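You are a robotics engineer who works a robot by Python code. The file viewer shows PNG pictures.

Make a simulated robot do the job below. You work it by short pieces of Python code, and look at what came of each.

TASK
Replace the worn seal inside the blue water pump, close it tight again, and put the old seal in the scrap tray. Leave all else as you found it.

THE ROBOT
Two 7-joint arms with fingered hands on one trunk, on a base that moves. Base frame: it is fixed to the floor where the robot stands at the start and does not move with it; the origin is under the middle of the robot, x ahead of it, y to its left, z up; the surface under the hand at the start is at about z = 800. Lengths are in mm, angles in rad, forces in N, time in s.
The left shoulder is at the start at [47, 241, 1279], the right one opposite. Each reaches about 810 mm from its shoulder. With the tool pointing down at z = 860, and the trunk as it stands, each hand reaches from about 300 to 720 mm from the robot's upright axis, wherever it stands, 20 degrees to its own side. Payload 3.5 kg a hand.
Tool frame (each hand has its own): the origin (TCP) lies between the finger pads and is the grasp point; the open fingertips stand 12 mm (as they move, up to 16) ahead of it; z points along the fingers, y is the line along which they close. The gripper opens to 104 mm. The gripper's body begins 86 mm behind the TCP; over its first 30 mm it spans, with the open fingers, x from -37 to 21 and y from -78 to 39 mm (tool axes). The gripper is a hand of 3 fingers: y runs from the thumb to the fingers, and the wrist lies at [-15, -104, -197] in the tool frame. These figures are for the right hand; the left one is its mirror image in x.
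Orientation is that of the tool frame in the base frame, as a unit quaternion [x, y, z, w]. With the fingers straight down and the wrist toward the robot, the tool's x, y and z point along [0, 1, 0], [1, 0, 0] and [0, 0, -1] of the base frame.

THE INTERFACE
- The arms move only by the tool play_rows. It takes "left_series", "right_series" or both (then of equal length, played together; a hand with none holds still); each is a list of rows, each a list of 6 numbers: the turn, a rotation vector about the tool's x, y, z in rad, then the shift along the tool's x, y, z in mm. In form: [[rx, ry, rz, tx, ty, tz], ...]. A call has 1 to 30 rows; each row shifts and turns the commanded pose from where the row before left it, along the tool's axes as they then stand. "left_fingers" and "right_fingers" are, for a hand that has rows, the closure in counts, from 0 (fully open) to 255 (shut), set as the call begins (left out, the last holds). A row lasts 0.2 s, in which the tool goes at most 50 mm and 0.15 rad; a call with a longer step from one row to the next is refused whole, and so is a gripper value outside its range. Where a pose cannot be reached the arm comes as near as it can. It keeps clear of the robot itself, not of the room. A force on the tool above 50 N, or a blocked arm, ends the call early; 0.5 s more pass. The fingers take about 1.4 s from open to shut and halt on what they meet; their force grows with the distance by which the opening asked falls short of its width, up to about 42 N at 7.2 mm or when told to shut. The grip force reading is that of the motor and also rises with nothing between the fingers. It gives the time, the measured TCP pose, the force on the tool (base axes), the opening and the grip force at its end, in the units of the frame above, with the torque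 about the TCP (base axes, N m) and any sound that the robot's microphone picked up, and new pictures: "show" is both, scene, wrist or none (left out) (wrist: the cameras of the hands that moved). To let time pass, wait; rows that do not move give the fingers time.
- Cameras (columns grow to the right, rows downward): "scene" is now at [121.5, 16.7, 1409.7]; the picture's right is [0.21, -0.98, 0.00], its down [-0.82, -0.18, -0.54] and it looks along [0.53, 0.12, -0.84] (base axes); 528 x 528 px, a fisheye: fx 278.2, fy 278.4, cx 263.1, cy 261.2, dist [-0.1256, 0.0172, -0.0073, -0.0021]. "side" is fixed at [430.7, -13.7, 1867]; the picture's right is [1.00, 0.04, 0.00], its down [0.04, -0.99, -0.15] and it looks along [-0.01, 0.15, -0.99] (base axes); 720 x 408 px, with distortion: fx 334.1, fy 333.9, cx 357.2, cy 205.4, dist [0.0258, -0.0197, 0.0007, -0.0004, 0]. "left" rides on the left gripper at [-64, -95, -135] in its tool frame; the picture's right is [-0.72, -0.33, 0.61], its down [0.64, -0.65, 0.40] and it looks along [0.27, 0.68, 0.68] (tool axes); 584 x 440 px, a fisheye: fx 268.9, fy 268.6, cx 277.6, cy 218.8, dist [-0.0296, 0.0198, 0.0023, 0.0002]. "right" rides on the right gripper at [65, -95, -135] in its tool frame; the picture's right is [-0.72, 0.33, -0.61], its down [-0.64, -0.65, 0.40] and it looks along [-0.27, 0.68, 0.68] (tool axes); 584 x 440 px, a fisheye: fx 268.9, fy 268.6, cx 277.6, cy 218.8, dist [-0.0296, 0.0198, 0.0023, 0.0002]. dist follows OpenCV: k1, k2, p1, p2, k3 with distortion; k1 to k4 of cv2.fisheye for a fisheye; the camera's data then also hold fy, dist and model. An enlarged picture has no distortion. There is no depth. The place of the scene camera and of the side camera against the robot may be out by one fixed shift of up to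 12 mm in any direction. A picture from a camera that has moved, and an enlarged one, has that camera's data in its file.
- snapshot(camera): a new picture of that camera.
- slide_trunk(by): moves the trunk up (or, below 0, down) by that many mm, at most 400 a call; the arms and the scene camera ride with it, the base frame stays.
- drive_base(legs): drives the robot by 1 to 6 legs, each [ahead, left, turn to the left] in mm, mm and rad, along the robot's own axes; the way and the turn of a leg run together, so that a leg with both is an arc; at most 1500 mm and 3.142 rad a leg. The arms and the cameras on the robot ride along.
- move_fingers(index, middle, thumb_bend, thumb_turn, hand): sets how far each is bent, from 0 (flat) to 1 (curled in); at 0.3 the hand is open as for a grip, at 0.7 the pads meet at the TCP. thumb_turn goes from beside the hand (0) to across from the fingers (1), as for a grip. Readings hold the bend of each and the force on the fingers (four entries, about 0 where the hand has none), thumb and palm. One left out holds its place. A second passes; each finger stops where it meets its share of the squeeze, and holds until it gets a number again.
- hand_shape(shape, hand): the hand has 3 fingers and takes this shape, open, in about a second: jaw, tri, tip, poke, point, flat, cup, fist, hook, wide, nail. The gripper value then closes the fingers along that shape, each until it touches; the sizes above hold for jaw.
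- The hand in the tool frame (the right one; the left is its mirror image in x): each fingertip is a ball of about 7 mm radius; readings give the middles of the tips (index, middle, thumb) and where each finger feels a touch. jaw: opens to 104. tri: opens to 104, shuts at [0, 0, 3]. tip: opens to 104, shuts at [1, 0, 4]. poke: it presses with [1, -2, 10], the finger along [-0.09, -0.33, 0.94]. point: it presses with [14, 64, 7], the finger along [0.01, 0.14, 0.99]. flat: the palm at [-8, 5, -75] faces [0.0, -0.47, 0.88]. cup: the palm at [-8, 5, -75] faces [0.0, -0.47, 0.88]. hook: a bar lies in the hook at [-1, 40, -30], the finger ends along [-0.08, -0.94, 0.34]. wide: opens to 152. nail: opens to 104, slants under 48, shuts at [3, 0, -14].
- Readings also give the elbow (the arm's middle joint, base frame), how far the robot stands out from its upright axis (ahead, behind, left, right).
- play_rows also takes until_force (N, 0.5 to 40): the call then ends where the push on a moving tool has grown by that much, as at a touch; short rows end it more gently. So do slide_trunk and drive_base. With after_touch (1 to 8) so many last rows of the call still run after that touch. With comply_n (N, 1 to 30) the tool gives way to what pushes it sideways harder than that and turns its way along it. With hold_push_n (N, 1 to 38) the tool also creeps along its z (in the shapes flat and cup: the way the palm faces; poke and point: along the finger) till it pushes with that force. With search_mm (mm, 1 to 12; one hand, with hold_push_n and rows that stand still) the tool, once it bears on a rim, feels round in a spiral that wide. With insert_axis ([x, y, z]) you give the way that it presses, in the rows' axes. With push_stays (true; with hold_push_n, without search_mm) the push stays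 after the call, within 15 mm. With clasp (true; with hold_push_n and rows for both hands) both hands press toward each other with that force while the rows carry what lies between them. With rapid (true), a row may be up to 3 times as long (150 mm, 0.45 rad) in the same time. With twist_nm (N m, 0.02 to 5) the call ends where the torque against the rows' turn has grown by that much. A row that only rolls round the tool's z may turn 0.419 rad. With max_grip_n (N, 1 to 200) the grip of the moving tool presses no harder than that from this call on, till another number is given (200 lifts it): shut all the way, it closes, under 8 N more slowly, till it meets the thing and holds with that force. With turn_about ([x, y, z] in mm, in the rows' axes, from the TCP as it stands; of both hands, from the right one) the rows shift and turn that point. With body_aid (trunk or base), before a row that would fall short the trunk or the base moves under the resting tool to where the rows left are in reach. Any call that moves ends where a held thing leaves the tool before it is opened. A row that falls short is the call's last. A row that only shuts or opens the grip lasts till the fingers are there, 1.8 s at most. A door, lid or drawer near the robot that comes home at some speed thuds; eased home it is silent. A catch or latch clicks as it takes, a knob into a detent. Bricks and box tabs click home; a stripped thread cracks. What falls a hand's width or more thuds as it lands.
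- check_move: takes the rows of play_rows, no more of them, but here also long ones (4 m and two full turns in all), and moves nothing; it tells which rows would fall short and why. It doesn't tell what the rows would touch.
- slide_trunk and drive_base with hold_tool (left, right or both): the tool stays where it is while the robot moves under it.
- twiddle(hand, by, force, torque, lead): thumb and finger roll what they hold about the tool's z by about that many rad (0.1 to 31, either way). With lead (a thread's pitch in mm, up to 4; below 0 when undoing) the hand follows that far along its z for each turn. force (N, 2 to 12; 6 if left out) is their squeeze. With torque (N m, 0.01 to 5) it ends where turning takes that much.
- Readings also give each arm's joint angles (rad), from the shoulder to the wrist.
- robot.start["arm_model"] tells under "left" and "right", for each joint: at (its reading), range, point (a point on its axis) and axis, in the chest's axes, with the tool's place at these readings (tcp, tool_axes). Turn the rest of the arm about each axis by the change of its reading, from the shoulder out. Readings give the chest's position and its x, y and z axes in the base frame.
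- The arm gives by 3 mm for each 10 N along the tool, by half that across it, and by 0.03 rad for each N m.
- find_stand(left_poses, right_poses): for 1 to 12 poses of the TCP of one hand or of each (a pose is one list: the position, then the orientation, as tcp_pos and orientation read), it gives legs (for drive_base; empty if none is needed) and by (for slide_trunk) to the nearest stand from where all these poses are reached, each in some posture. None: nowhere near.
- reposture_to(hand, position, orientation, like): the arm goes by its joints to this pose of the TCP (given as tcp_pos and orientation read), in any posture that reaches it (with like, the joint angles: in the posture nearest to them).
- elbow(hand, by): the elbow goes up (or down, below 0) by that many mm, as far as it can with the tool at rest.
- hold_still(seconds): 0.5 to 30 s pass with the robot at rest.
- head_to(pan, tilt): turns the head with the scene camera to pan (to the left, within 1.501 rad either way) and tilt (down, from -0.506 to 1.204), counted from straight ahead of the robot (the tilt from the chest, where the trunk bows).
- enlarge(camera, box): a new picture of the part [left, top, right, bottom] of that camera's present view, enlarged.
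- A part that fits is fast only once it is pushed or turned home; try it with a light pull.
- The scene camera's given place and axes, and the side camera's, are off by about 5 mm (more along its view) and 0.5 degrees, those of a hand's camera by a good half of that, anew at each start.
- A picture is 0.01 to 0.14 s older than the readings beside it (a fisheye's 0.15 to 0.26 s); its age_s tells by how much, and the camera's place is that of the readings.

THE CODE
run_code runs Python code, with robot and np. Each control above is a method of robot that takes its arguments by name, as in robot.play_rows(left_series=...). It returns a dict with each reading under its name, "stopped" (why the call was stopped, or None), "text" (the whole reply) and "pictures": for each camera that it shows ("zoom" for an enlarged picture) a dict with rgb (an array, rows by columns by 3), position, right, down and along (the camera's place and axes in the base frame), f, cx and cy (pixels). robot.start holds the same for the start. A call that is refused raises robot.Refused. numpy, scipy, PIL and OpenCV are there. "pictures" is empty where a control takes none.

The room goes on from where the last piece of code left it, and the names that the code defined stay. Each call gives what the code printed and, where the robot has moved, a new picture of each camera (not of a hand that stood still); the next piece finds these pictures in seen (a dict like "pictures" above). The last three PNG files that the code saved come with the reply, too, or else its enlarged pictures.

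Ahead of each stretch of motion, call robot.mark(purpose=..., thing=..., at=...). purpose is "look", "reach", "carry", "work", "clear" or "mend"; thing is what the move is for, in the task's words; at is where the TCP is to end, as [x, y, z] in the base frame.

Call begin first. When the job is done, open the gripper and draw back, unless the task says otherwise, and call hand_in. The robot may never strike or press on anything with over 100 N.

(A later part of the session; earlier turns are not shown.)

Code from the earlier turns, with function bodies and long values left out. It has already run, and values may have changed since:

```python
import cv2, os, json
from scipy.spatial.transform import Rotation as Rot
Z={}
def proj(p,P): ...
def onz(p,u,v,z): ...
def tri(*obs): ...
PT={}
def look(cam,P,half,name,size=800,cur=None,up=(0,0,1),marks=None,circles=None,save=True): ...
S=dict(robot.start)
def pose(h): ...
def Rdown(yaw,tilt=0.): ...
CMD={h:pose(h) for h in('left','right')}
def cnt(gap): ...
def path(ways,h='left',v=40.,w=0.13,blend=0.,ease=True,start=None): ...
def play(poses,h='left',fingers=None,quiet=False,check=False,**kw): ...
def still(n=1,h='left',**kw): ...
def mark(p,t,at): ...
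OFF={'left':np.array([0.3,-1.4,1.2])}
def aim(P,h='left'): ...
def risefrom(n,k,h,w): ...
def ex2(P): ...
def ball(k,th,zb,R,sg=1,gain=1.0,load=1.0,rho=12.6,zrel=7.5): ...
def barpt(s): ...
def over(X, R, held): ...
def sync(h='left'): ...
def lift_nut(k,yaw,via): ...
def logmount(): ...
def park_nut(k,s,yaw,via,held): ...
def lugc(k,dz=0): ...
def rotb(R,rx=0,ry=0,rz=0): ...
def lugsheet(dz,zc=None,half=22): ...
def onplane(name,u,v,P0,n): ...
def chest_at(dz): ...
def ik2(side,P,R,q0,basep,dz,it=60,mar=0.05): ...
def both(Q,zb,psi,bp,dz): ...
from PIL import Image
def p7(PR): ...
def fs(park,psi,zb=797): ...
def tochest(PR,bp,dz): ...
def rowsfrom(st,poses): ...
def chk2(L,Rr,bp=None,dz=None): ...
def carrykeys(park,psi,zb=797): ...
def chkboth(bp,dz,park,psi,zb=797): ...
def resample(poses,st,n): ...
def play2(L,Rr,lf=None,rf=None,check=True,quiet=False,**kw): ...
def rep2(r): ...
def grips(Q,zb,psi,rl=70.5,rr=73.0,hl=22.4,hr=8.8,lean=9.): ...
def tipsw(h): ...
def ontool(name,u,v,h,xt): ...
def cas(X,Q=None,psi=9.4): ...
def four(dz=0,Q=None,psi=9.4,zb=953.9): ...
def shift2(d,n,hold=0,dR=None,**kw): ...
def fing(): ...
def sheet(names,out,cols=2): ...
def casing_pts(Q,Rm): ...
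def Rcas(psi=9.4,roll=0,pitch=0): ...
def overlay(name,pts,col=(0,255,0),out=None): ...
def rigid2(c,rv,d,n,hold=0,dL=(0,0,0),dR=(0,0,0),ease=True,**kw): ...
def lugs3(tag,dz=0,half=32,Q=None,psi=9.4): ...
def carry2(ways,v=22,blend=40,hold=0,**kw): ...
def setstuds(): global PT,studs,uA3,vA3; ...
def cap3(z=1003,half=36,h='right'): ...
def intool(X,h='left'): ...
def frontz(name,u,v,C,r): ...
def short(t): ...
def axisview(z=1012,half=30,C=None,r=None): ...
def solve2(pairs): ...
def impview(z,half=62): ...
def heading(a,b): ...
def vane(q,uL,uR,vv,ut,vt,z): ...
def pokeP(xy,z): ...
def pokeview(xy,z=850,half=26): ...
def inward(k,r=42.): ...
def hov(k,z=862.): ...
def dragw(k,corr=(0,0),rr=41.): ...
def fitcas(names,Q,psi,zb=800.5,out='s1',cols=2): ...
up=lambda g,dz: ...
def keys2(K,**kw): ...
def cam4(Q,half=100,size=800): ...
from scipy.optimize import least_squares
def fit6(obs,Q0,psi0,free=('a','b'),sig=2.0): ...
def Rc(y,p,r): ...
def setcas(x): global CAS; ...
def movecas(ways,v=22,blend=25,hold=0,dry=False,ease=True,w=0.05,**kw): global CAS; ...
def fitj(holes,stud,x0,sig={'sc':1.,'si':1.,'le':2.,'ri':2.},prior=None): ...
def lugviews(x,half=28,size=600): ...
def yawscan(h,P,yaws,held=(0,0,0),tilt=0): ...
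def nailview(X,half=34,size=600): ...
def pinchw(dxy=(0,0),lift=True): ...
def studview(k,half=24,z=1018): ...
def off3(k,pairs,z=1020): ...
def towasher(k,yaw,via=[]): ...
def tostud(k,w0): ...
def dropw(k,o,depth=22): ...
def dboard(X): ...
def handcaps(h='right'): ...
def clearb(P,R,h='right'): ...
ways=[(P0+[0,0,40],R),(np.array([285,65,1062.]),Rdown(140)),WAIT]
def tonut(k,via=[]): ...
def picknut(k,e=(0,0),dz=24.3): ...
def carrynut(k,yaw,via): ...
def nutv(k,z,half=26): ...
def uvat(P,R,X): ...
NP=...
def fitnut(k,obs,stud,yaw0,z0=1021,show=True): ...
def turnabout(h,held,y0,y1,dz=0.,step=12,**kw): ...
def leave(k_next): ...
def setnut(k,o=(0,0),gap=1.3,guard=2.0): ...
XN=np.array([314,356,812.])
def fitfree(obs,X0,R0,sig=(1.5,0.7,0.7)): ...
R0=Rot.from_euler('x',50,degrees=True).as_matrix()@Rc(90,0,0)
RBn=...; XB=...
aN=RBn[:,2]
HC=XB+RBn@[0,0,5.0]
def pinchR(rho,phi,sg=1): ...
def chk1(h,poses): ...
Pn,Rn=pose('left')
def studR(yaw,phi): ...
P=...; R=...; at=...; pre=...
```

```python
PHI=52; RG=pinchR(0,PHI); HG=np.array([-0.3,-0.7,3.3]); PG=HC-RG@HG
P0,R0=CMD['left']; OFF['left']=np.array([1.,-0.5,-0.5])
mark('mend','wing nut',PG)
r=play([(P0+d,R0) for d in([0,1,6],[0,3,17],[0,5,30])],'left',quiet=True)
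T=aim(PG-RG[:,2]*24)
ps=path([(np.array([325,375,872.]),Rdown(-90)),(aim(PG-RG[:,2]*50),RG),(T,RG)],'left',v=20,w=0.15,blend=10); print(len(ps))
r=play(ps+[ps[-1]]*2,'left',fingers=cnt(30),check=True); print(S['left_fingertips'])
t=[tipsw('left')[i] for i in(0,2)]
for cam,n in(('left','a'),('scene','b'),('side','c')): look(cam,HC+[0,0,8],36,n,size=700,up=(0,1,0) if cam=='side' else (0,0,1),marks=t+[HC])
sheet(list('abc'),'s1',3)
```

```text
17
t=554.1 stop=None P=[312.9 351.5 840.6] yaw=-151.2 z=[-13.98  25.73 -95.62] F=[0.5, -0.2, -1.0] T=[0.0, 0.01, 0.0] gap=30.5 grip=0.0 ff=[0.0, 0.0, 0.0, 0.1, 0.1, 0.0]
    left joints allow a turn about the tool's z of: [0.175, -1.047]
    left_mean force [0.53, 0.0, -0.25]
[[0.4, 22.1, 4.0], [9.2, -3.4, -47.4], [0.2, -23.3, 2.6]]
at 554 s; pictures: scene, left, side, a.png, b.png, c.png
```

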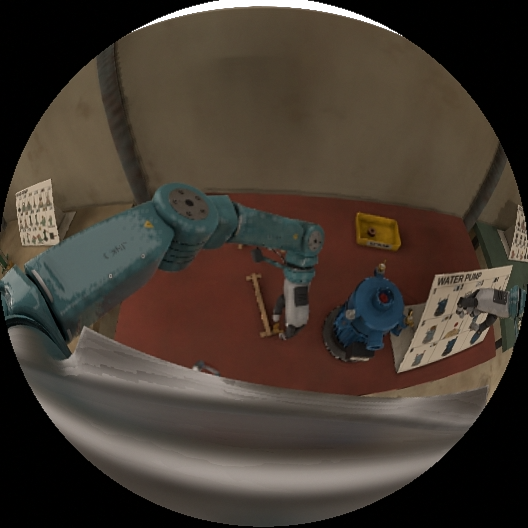

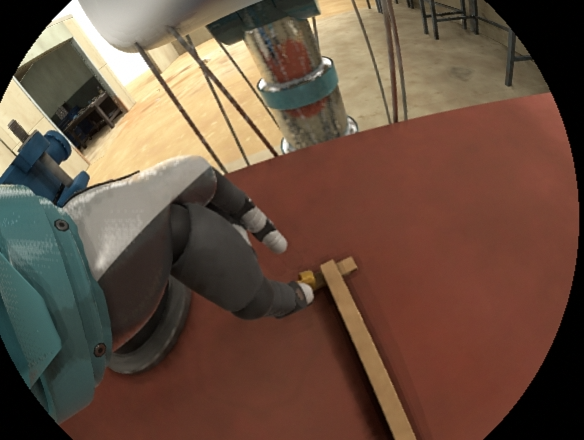

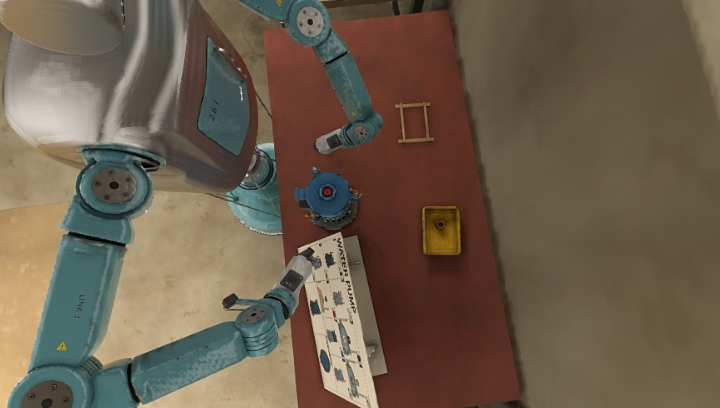

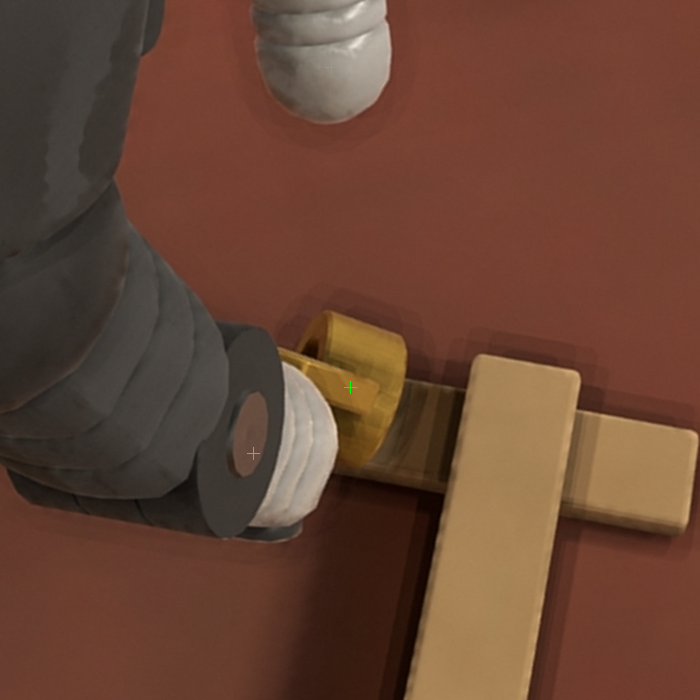

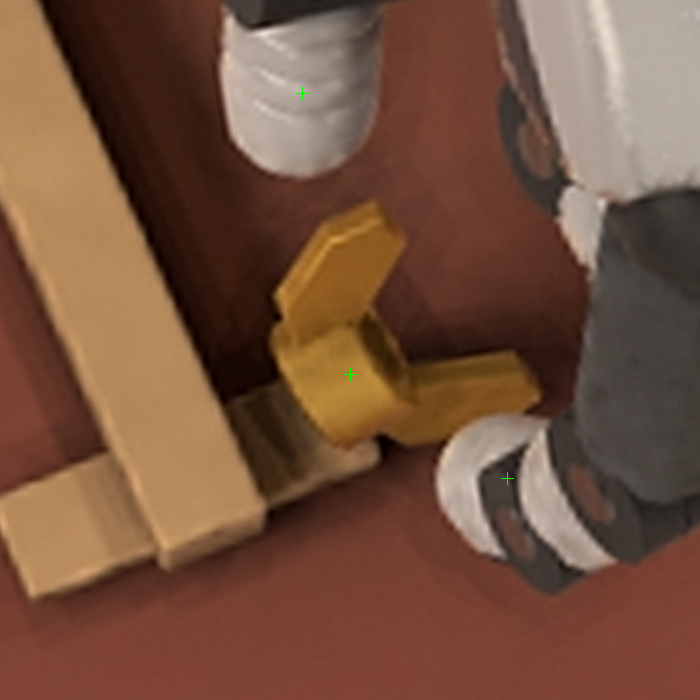

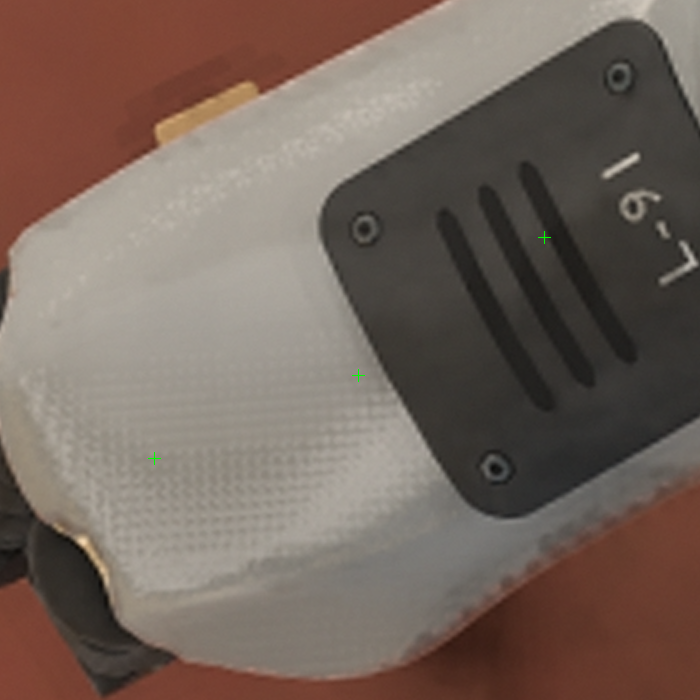

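```python
HC2=tri((Z['a'],351,385),(Z['b'],345,377))[0]; print(HC2,intool(HC2),intool(HC))
e=intool((HC+HC2)/2)-HG; print(e)
P0,R=CMD['left']; T=P0+R@e
mark('mend','wing nut',T)
ps=path([(P0+R@[e[0],e[1],6],R),(T,R)],'left',v=6,blend=3)
r=play(ps+[ps[-1]]*2,'left',check=True,until_force=3)
t=[tipsw('left')[i] for i in(0,2)]; print(intool(HC),intool(HC2))
for cam,n in(('left','a'),('scene','b')): look(cam,HC+[0,0,4],30,n,size=800,marks=t+[HC])
sheet(list('ab'),'s1',2)
```

```text
[311.16 358.01 813.34] [ 1.73 -1.57 27.98] [ 2.13 -1.71 28.06]
[ 2.23 -0.94 24.72]
t=556.1 stop=None P=[309.8 355.3 816.2] yaw=-151.2 z=[-13.98  25.73 -95.62] F=[0.2, -0.1, 0.4] T=[-0.01, -0.01, -0.01] gap=30.5 grip=0.2 ff=[0.0, 0.0, 0.0, 0.1, 0.0, 0.1]
    left joints allow a turn about the tool's z of: [0.0, -1.047]
    left_mean force [0.0, -0.21, 0.3]
[-0.4  -2.63  3.32] [-0.8  -2.5   3.24]
at 556 s; pictures: scene, left, side, a.png, b.png, s1.png
```

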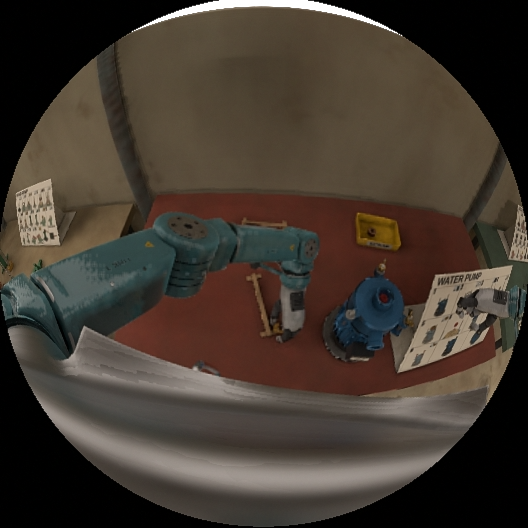

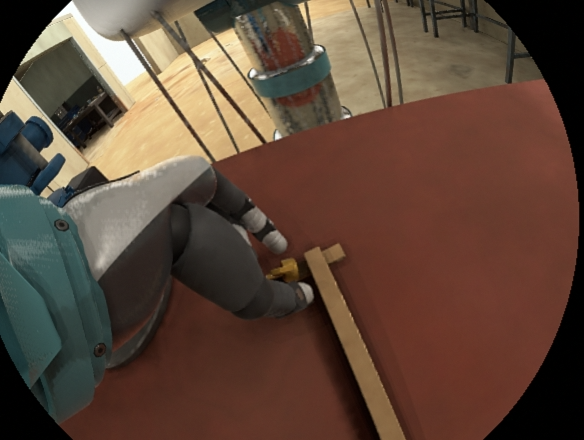

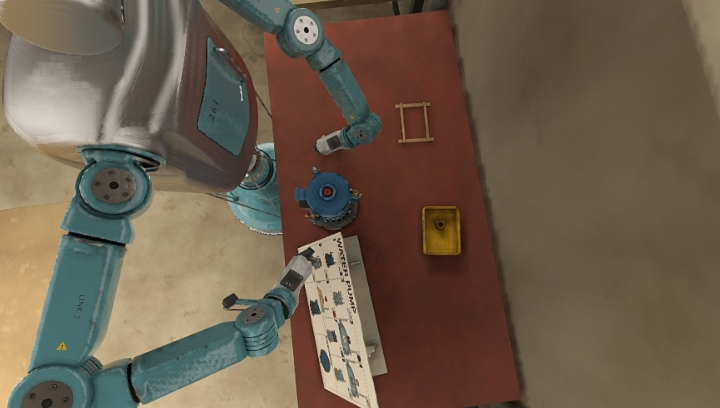

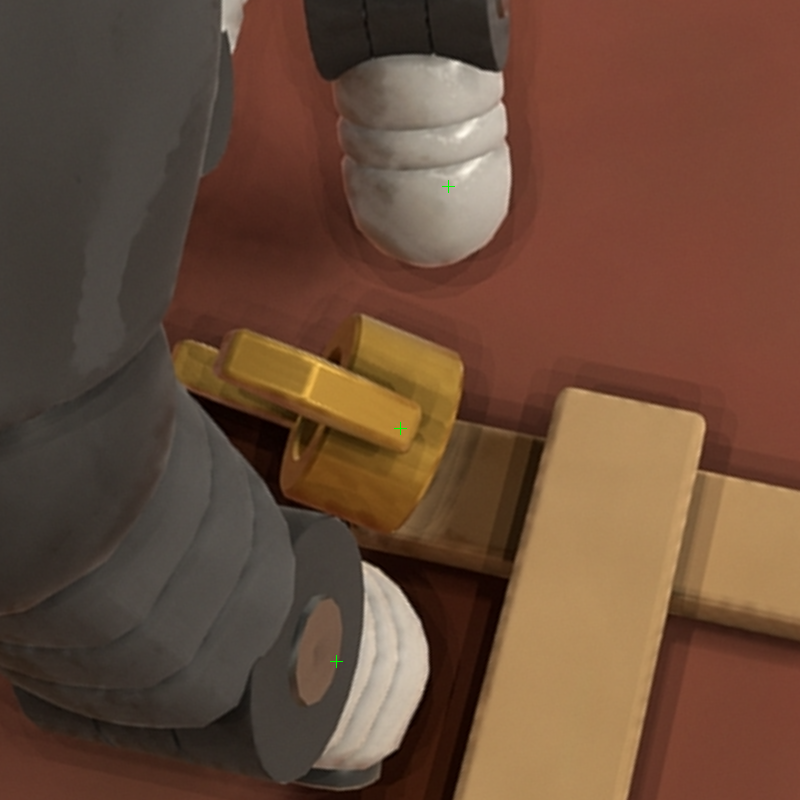

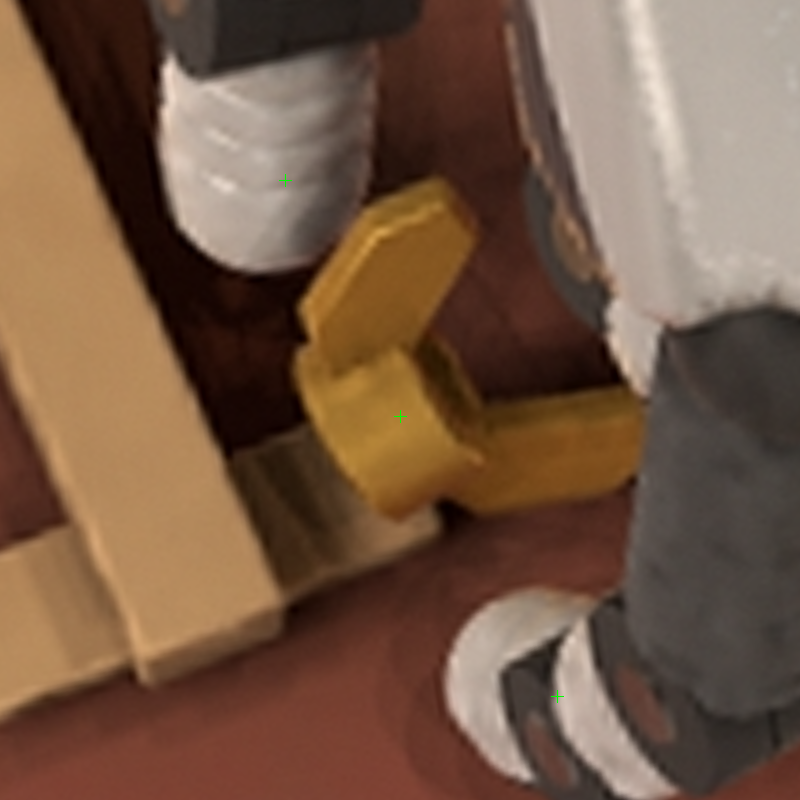

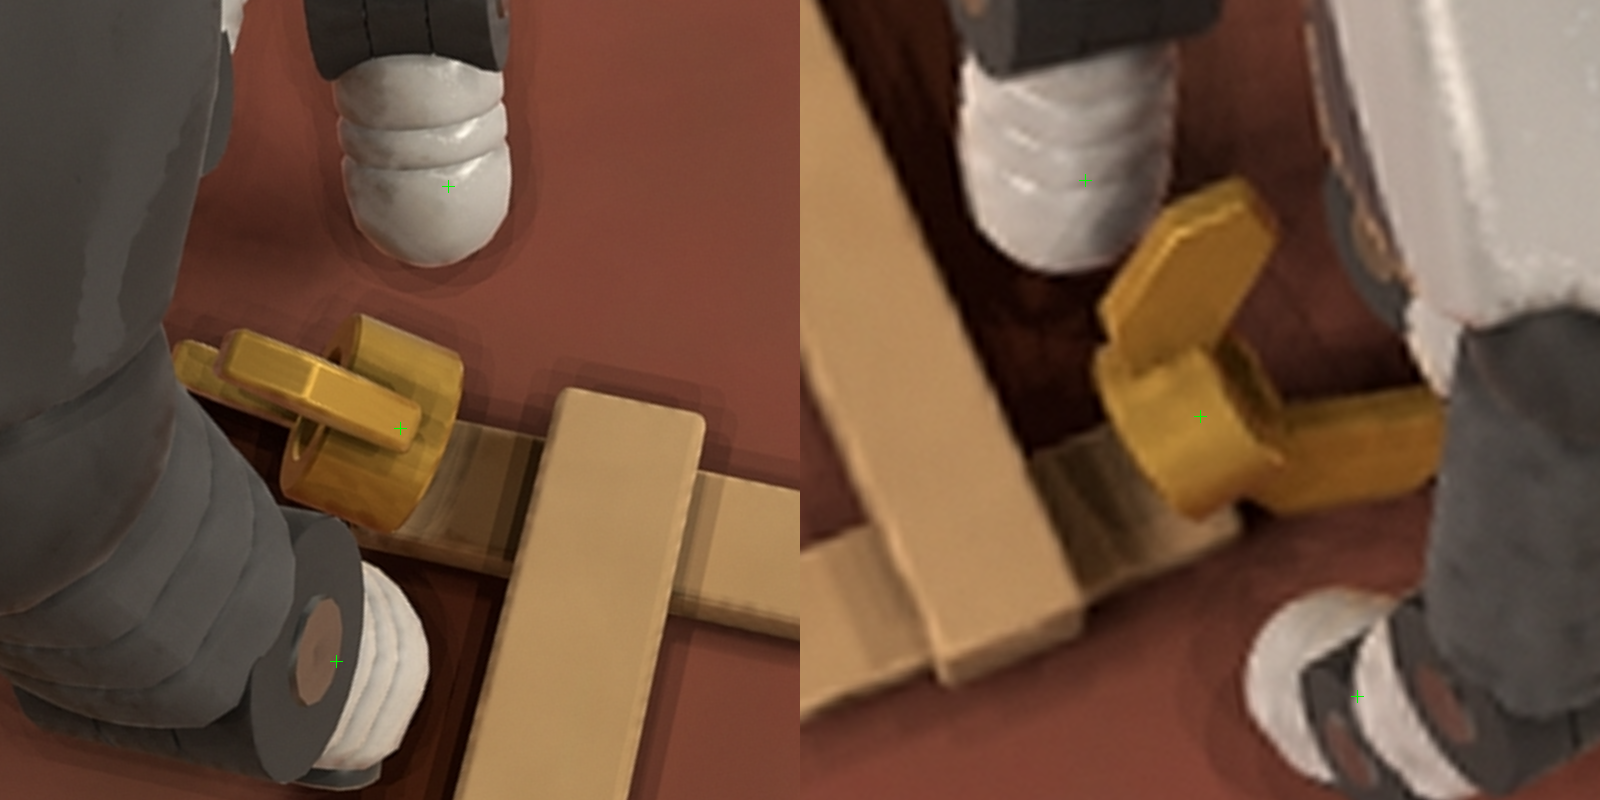

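```python
P0,R=CMD['left']; T=P0+[0,0,-1.4]-R[:,1]*1.0-aN*0.3
r=play([(T,R)]*2,'left',quiet=True)
r=still(3,'left',fingers=255,max_grip_n=6); print(S['left_fingertips'])
for cam,n in(('left','a'),('scene','b')): look(cam,HC+[0,0,4],30,n,size=800)
sheet(list('ab'),'s1',2)
```

```text
t=558.6 stop=None P=[311.1 356.  814.1] yaw=-151.0 z=[-14.12  25.54 -95.65] F=[-0.4, 0.8, -0.7] T=[0.01, 0.04, -0.02] gap=11.3 grip=5.8 ff=[5.0, 0.1, 0.0, 0.1, 5.0, 0.0]
    left joints allow a turn about the tool's z of: [0.0, -1.047]
    left_mean force [0.02, -0.04, 0.0]
    left_touch [[-1.1, 7.2, 4.4], None, [-0.3, -8.1, 2.2]]
[[-1.0, 11.7, 4.3], [9.4, -3.5, -54.3], [-0.7, -13.5, 2.9]]
at 559 s; pictures: scene, left, side, a.png, b.png, s1.png
```

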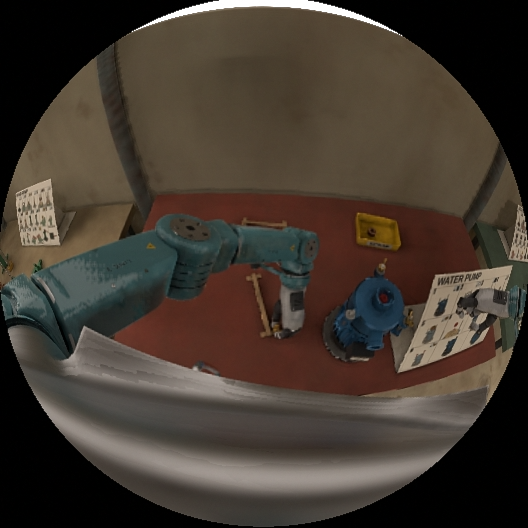

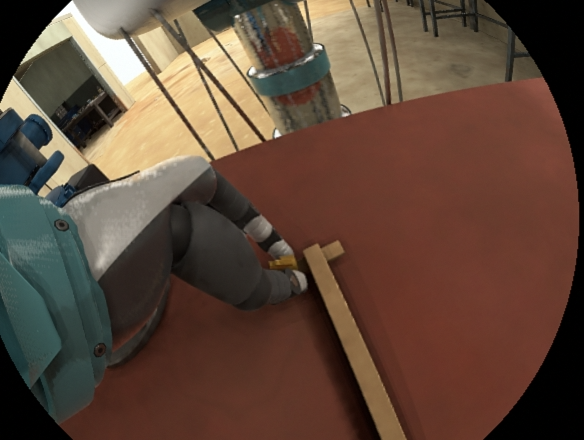

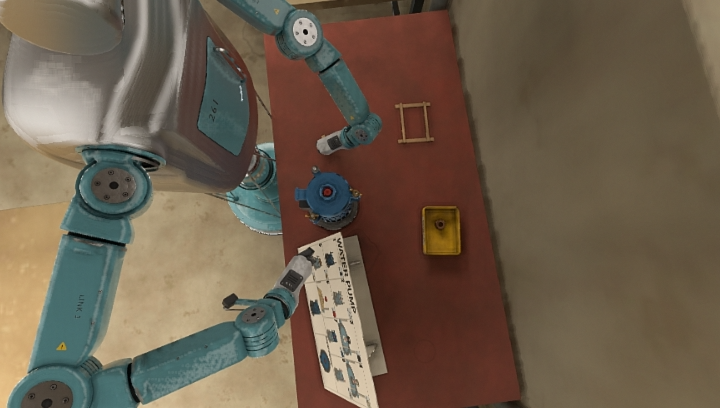

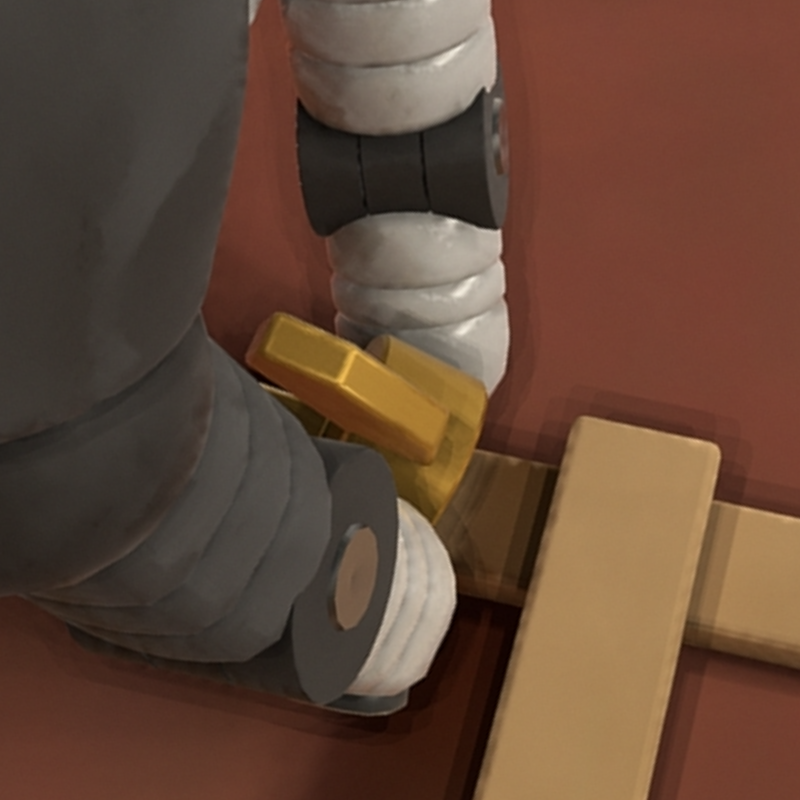

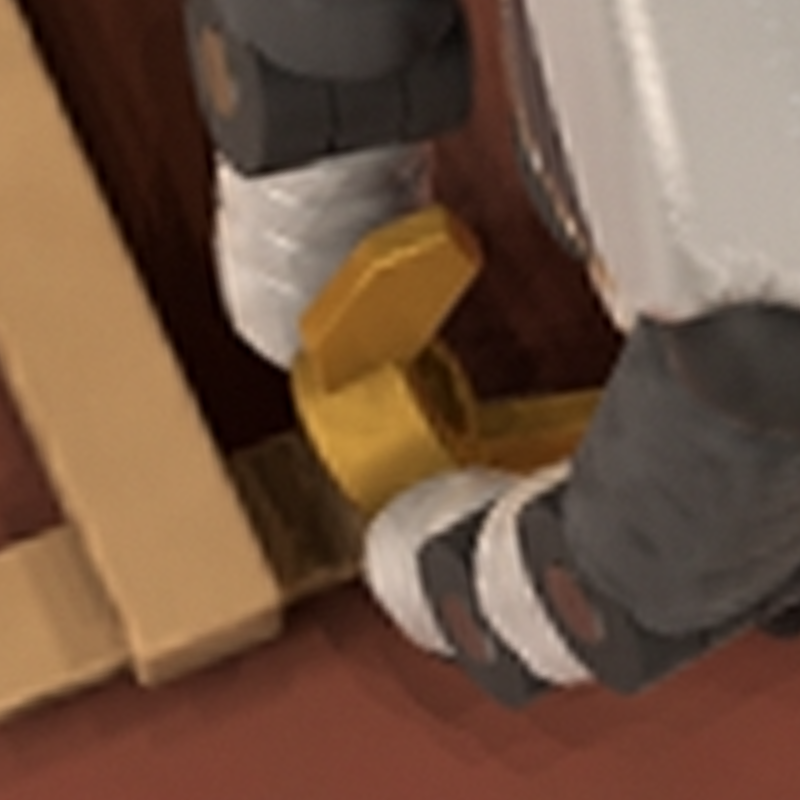

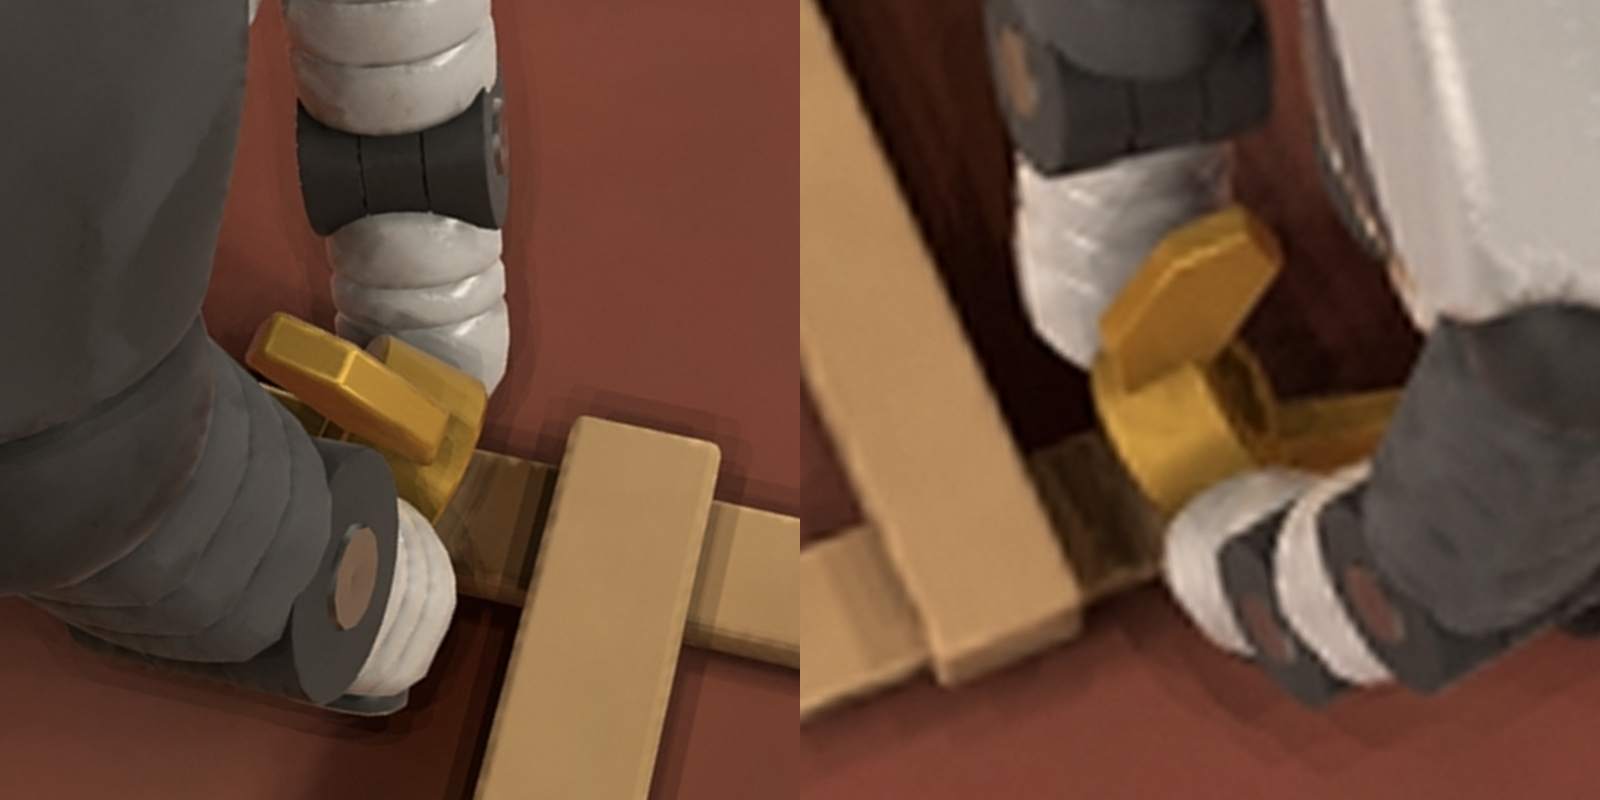

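```python
import inspect
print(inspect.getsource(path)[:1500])
print(NP)
at=RG.T@aN; print('at',at)
for s in(52,-52): print(s, studR(-150,s)@at, studR(-150,s)[:,2])
P,R=pose('left')
cam4(P,30,600)
```

```text
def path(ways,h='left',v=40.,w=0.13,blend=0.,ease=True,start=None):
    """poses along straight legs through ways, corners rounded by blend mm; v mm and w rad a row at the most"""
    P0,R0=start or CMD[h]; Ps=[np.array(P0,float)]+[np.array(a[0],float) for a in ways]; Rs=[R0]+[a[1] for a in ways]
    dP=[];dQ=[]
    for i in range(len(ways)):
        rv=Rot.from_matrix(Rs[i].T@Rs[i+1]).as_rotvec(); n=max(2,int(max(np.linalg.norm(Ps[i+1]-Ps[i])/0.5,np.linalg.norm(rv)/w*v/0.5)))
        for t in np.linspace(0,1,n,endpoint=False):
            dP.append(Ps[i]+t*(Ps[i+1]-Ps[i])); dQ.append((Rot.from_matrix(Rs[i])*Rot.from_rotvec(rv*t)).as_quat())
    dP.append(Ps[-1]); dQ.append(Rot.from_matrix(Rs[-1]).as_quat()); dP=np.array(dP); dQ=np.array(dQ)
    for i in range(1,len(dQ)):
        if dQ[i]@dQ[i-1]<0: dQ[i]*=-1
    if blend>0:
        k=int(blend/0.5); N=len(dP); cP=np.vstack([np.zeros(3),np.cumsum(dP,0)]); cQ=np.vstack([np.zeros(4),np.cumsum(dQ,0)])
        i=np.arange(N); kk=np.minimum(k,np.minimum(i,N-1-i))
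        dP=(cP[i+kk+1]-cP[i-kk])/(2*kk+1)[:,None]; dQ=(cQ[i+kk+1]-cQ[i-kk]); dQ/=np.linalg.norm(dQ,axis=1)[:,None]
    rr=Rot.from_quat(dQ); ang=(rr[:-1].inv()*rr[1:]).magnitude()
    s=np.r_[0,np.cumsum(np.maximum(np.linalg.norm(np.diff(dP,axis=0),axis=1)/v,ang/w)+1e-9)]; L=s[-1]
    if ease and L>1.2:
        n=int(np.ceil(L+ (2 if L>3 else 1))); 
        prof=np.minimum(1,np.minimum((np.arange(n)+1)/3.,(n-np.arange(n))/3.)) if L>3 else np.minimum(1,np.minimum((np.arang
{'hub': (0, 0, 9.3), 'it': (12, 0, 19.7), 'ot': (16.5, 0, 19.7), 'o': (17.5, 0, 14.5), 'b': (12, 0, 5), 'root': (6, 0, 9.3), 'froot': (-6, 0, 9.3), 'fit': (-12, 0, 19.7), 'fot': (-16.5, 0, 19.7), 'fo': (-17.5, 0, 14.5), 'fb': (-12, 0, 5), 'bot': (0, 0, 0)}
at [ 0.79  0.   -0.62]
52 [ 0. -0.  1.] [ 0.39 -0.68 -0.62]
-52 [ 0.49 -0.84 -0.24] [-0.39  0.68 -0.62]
at 559 s; pictures: c.png, d.png, s1.png
```

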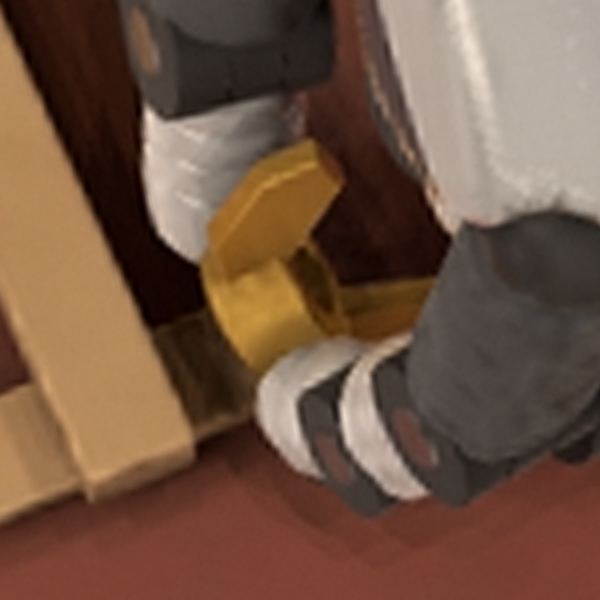

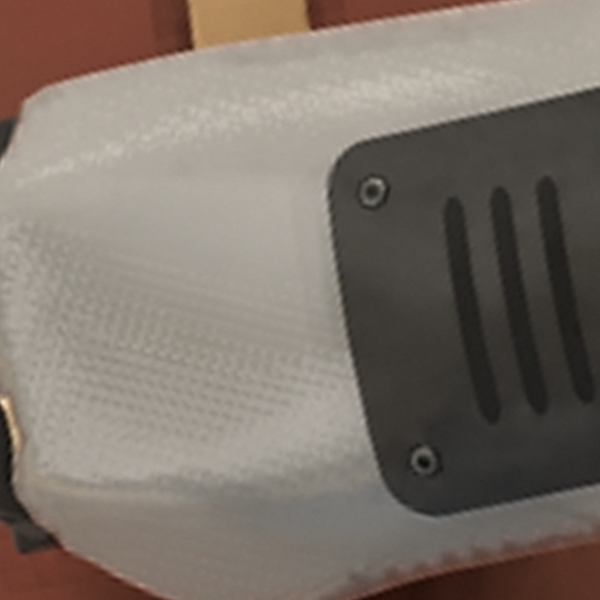

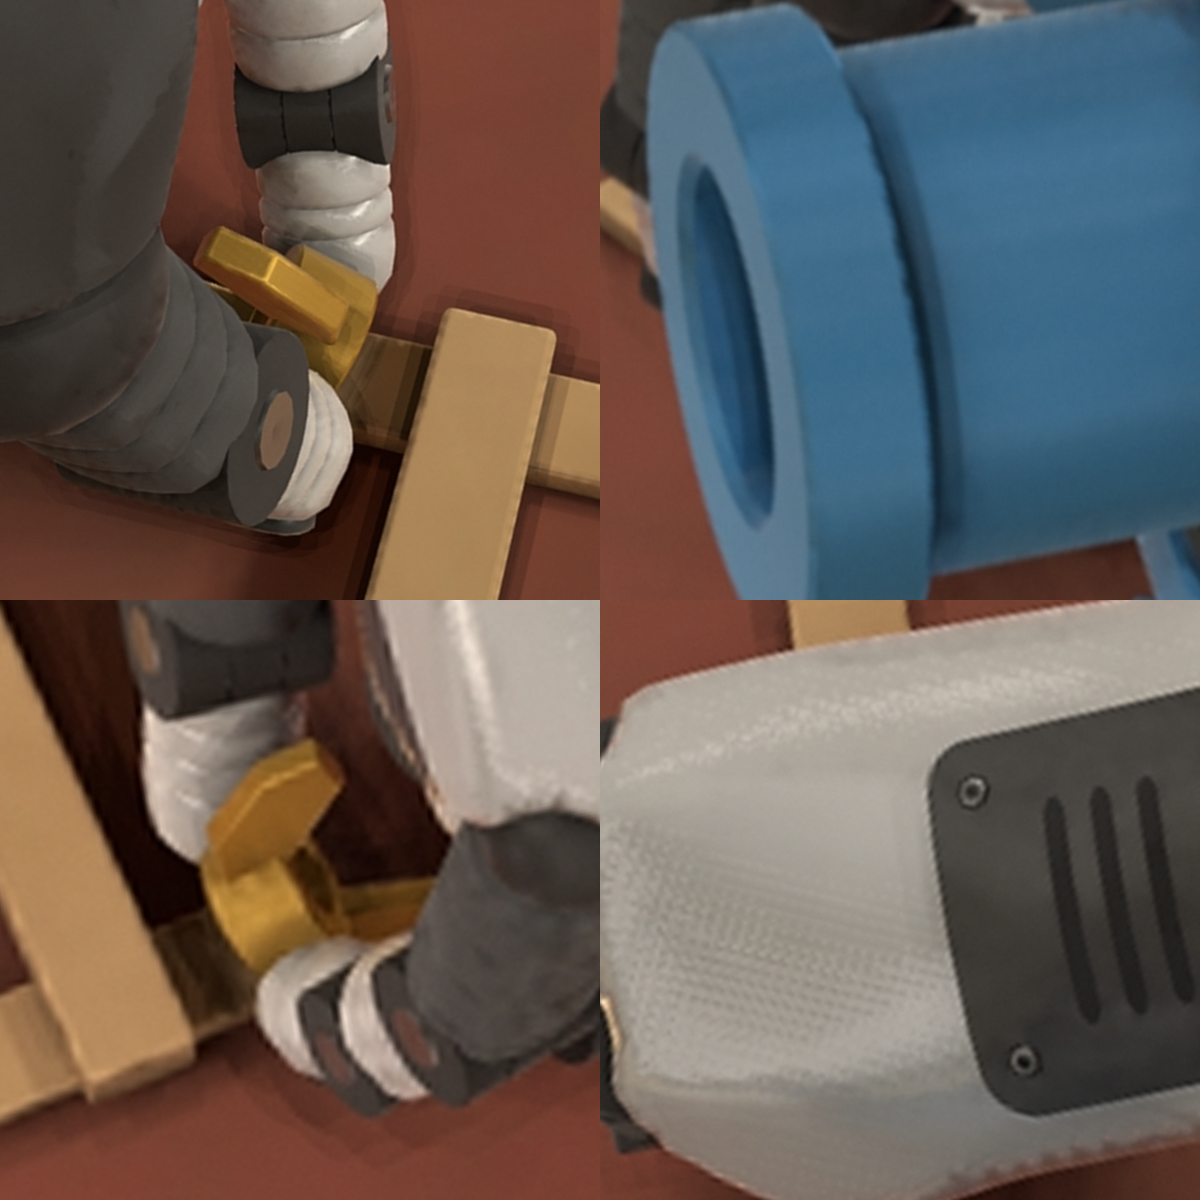

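```python
HB=np.array([-0.7,-0.5,3.3]); bot=HB-at*4.6
RBs=studR(-150,52); P0,R0=CMD['left']
T=aim(over(PT[1]+[0,0,6],RBs,bot))
print(PT[1],T)
up1=[(P0+[0,0,d],R0) for d in(2,6,13,23,36)]
ways=[(P0+[0,0,90],R0),(np.array([315,330,1030.]),RBs),(T+[0,20,35],RBs),(T+[0,0,15],RBs),(T,RBs)]
ps=path(ways,'left',v=36,w=0.11,blend=25,start=up1[-1])
print(len(ps),chk1('left',up1+ps))
mark('carry','wing nut',T)
r=play(up1,'left')
if not r.get('stopped') and S['left_finger_gap']>9.5:
    r=play(ps+[ps[-1]]*2,'left')
    nutv(1,1026)
else: cam4(pose('left')[0],40,600)
```

```text
Traceback (most recent call last):
  File "code209", line 3, in <module>
    T=aim(over(PT[1]+[0,0,6],RBs,bot))
               ~~^^^
KeyError: 1
at 559 s; pictures: none, as the robot has not moved
```

```python
print(PT)
T=aim(over(PT['B']+[0,0,6],RBs,bot))
up1=[(P0+[0,0,d],R0) for d in(2,6,13,23,36)]
ways=[(P0+[0,0,90],R0),(np.array([315,330,1030.]),RBs),(T+[0,20,35],RBs),(T+[0,0,15],RBs),(T,RBs)]
ps=path(ways,'left',v=36,w=0.11,blend=25,start=up1[-1])
c=chk1('left',up1+ps); print(T,len(ps),c)
assert c=='OK'
mark('carry','wing nut',T)
r=play(up1,'left')
if not r.get('stopped') and S['left_finger_gap']>9.5:
    r=play(ps+[ps[-1]]*2,'left')
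    nutv('B',1026)
else: cam4(pose('left')[0],40,600)
```

```text
{'A': array([ 412.59,  160.5 , 1017.8 ]), 'B': array([ 301.42,  222.89, 1017.8 ]), 'C': array([ 302.98,   95.42, 1017.8 ])}
[ 298.91  225.01 1031.48] 18 OK
t=560.0 stop=None P=[310.3 356.6 849.5] yaw=-150.9 z=[-13.88  25.58 -95.67] F=[-0.8, 0.2, -0.4] T=[0.03, 0.03, 0.0] gap=11.3 grip=6.3 ff=[5.2, 0.0, 0.0, 0.0, 5.1, 0.0]
    left joints allow a turn about the tool's z of: [0.349, -1.222]
    left_touch [[-1.0, 7.0, 3.8], None, [-0.4, -6.8, 2.9]]
t=564.1 stop=None P=[ 297.3  225.6 1031.8] yaw=-150.1 z=[ 39.28 -68.5  -61.36] F=[0.0, -0.2, 0.2] T=[-0.01, 0.01, 0.01] gap=11.3 grip=5.7 ff=[5.2, 0.0, 0.0, 0.1, 5.0, 0.0]
    left joints allow a turn about the tool's z of: [1.92, -1.745]
    left_mean force [0.06, -0.62, 0.28]
    left_touch [[-1.1, 7.2, 3.8], None, [-1.5, -7.5, 3.2]]
at 564 s; pictures: scene, left, side, b.png, c.png, s1.png
```

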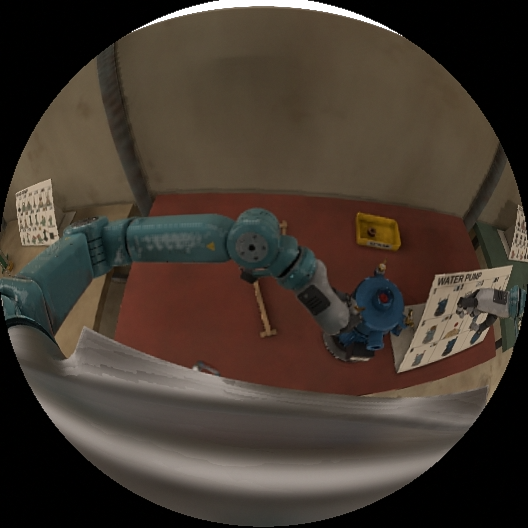

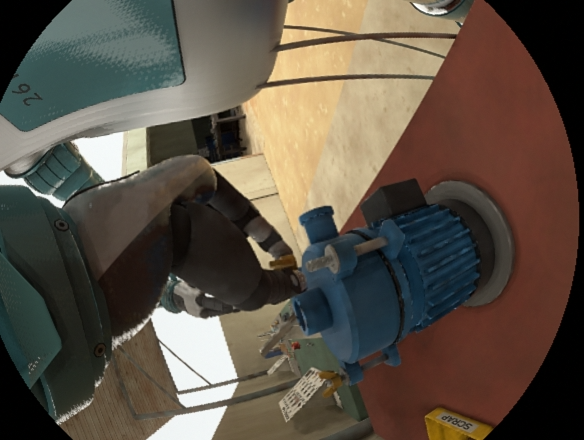

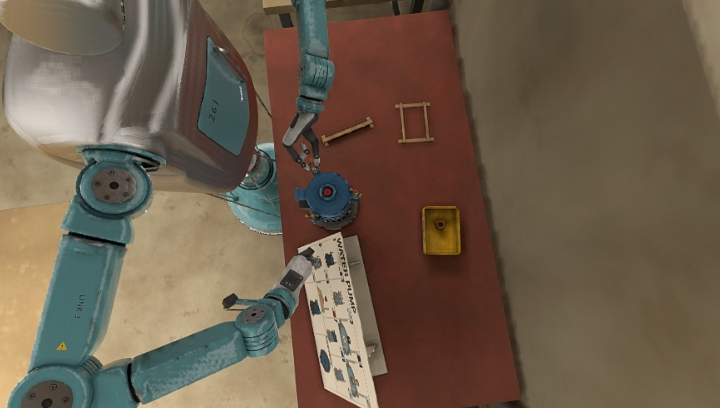

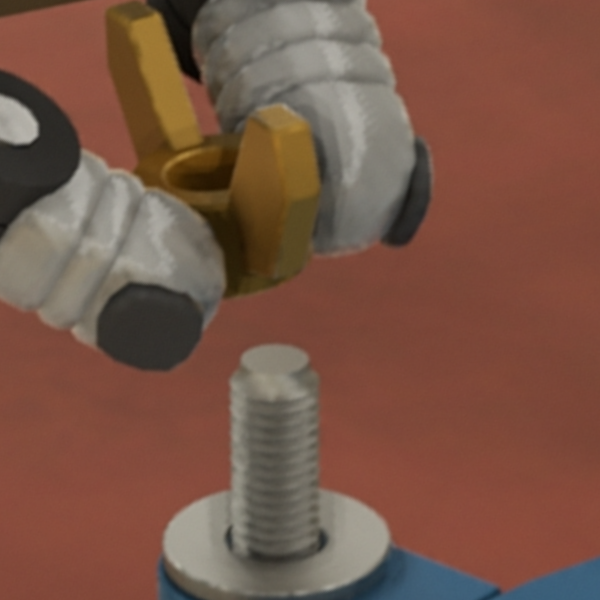

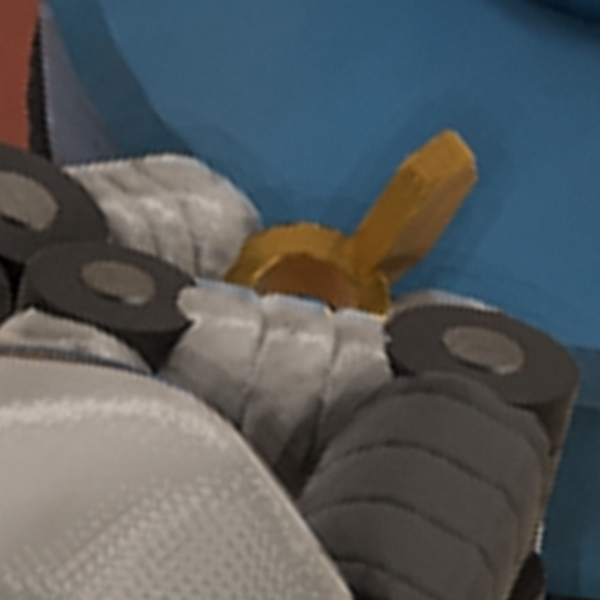

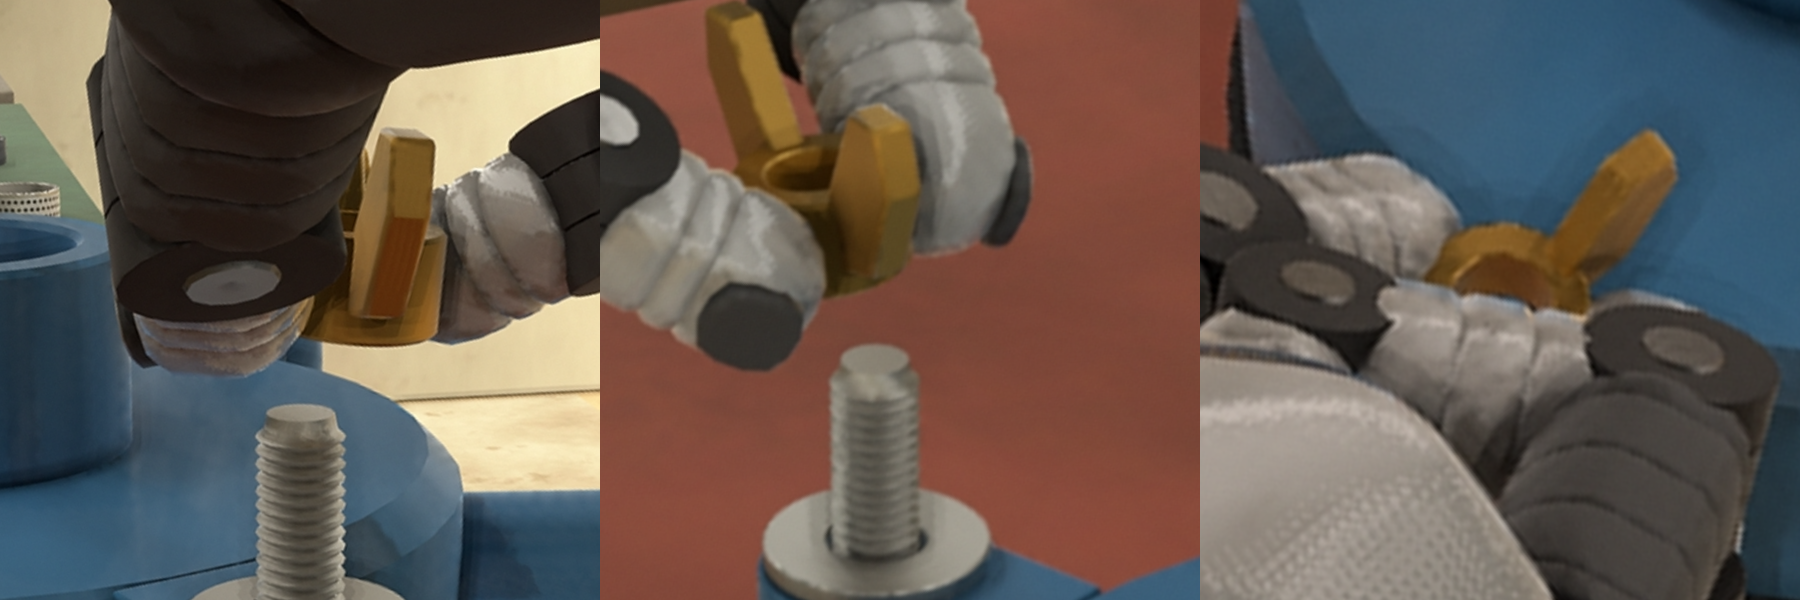

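```python
Q=[299,225,1029]
for cam,n in(('left','a'),('right','b'),('scene','c')): look(cam,Q,22,n,size=900)
for n in 'abc': print(n,Z[n]['position'],Z[n]['right'],Z[n]['along'],proj(Z[n],PT['B']))
```

```text
a [ 308.97  403.71 1063.99] [-1.    0.06  0.  ] [-0.05 -0.98 -0.19] [398.72 661.82]
b [ 190.39  -93.01 1186.06] [ 0.95 -0.32  0.  ] [ 0.29  0.86 -0.42] [509.81 665.47]
c [  95.45  351.27 1459.99] [-0.53 -0.85  0.  ] [ 0.41 -0.26 -0.87] [459.88 502.8 ]
at 564 s; pictures: a.png, b.png, c.png
```

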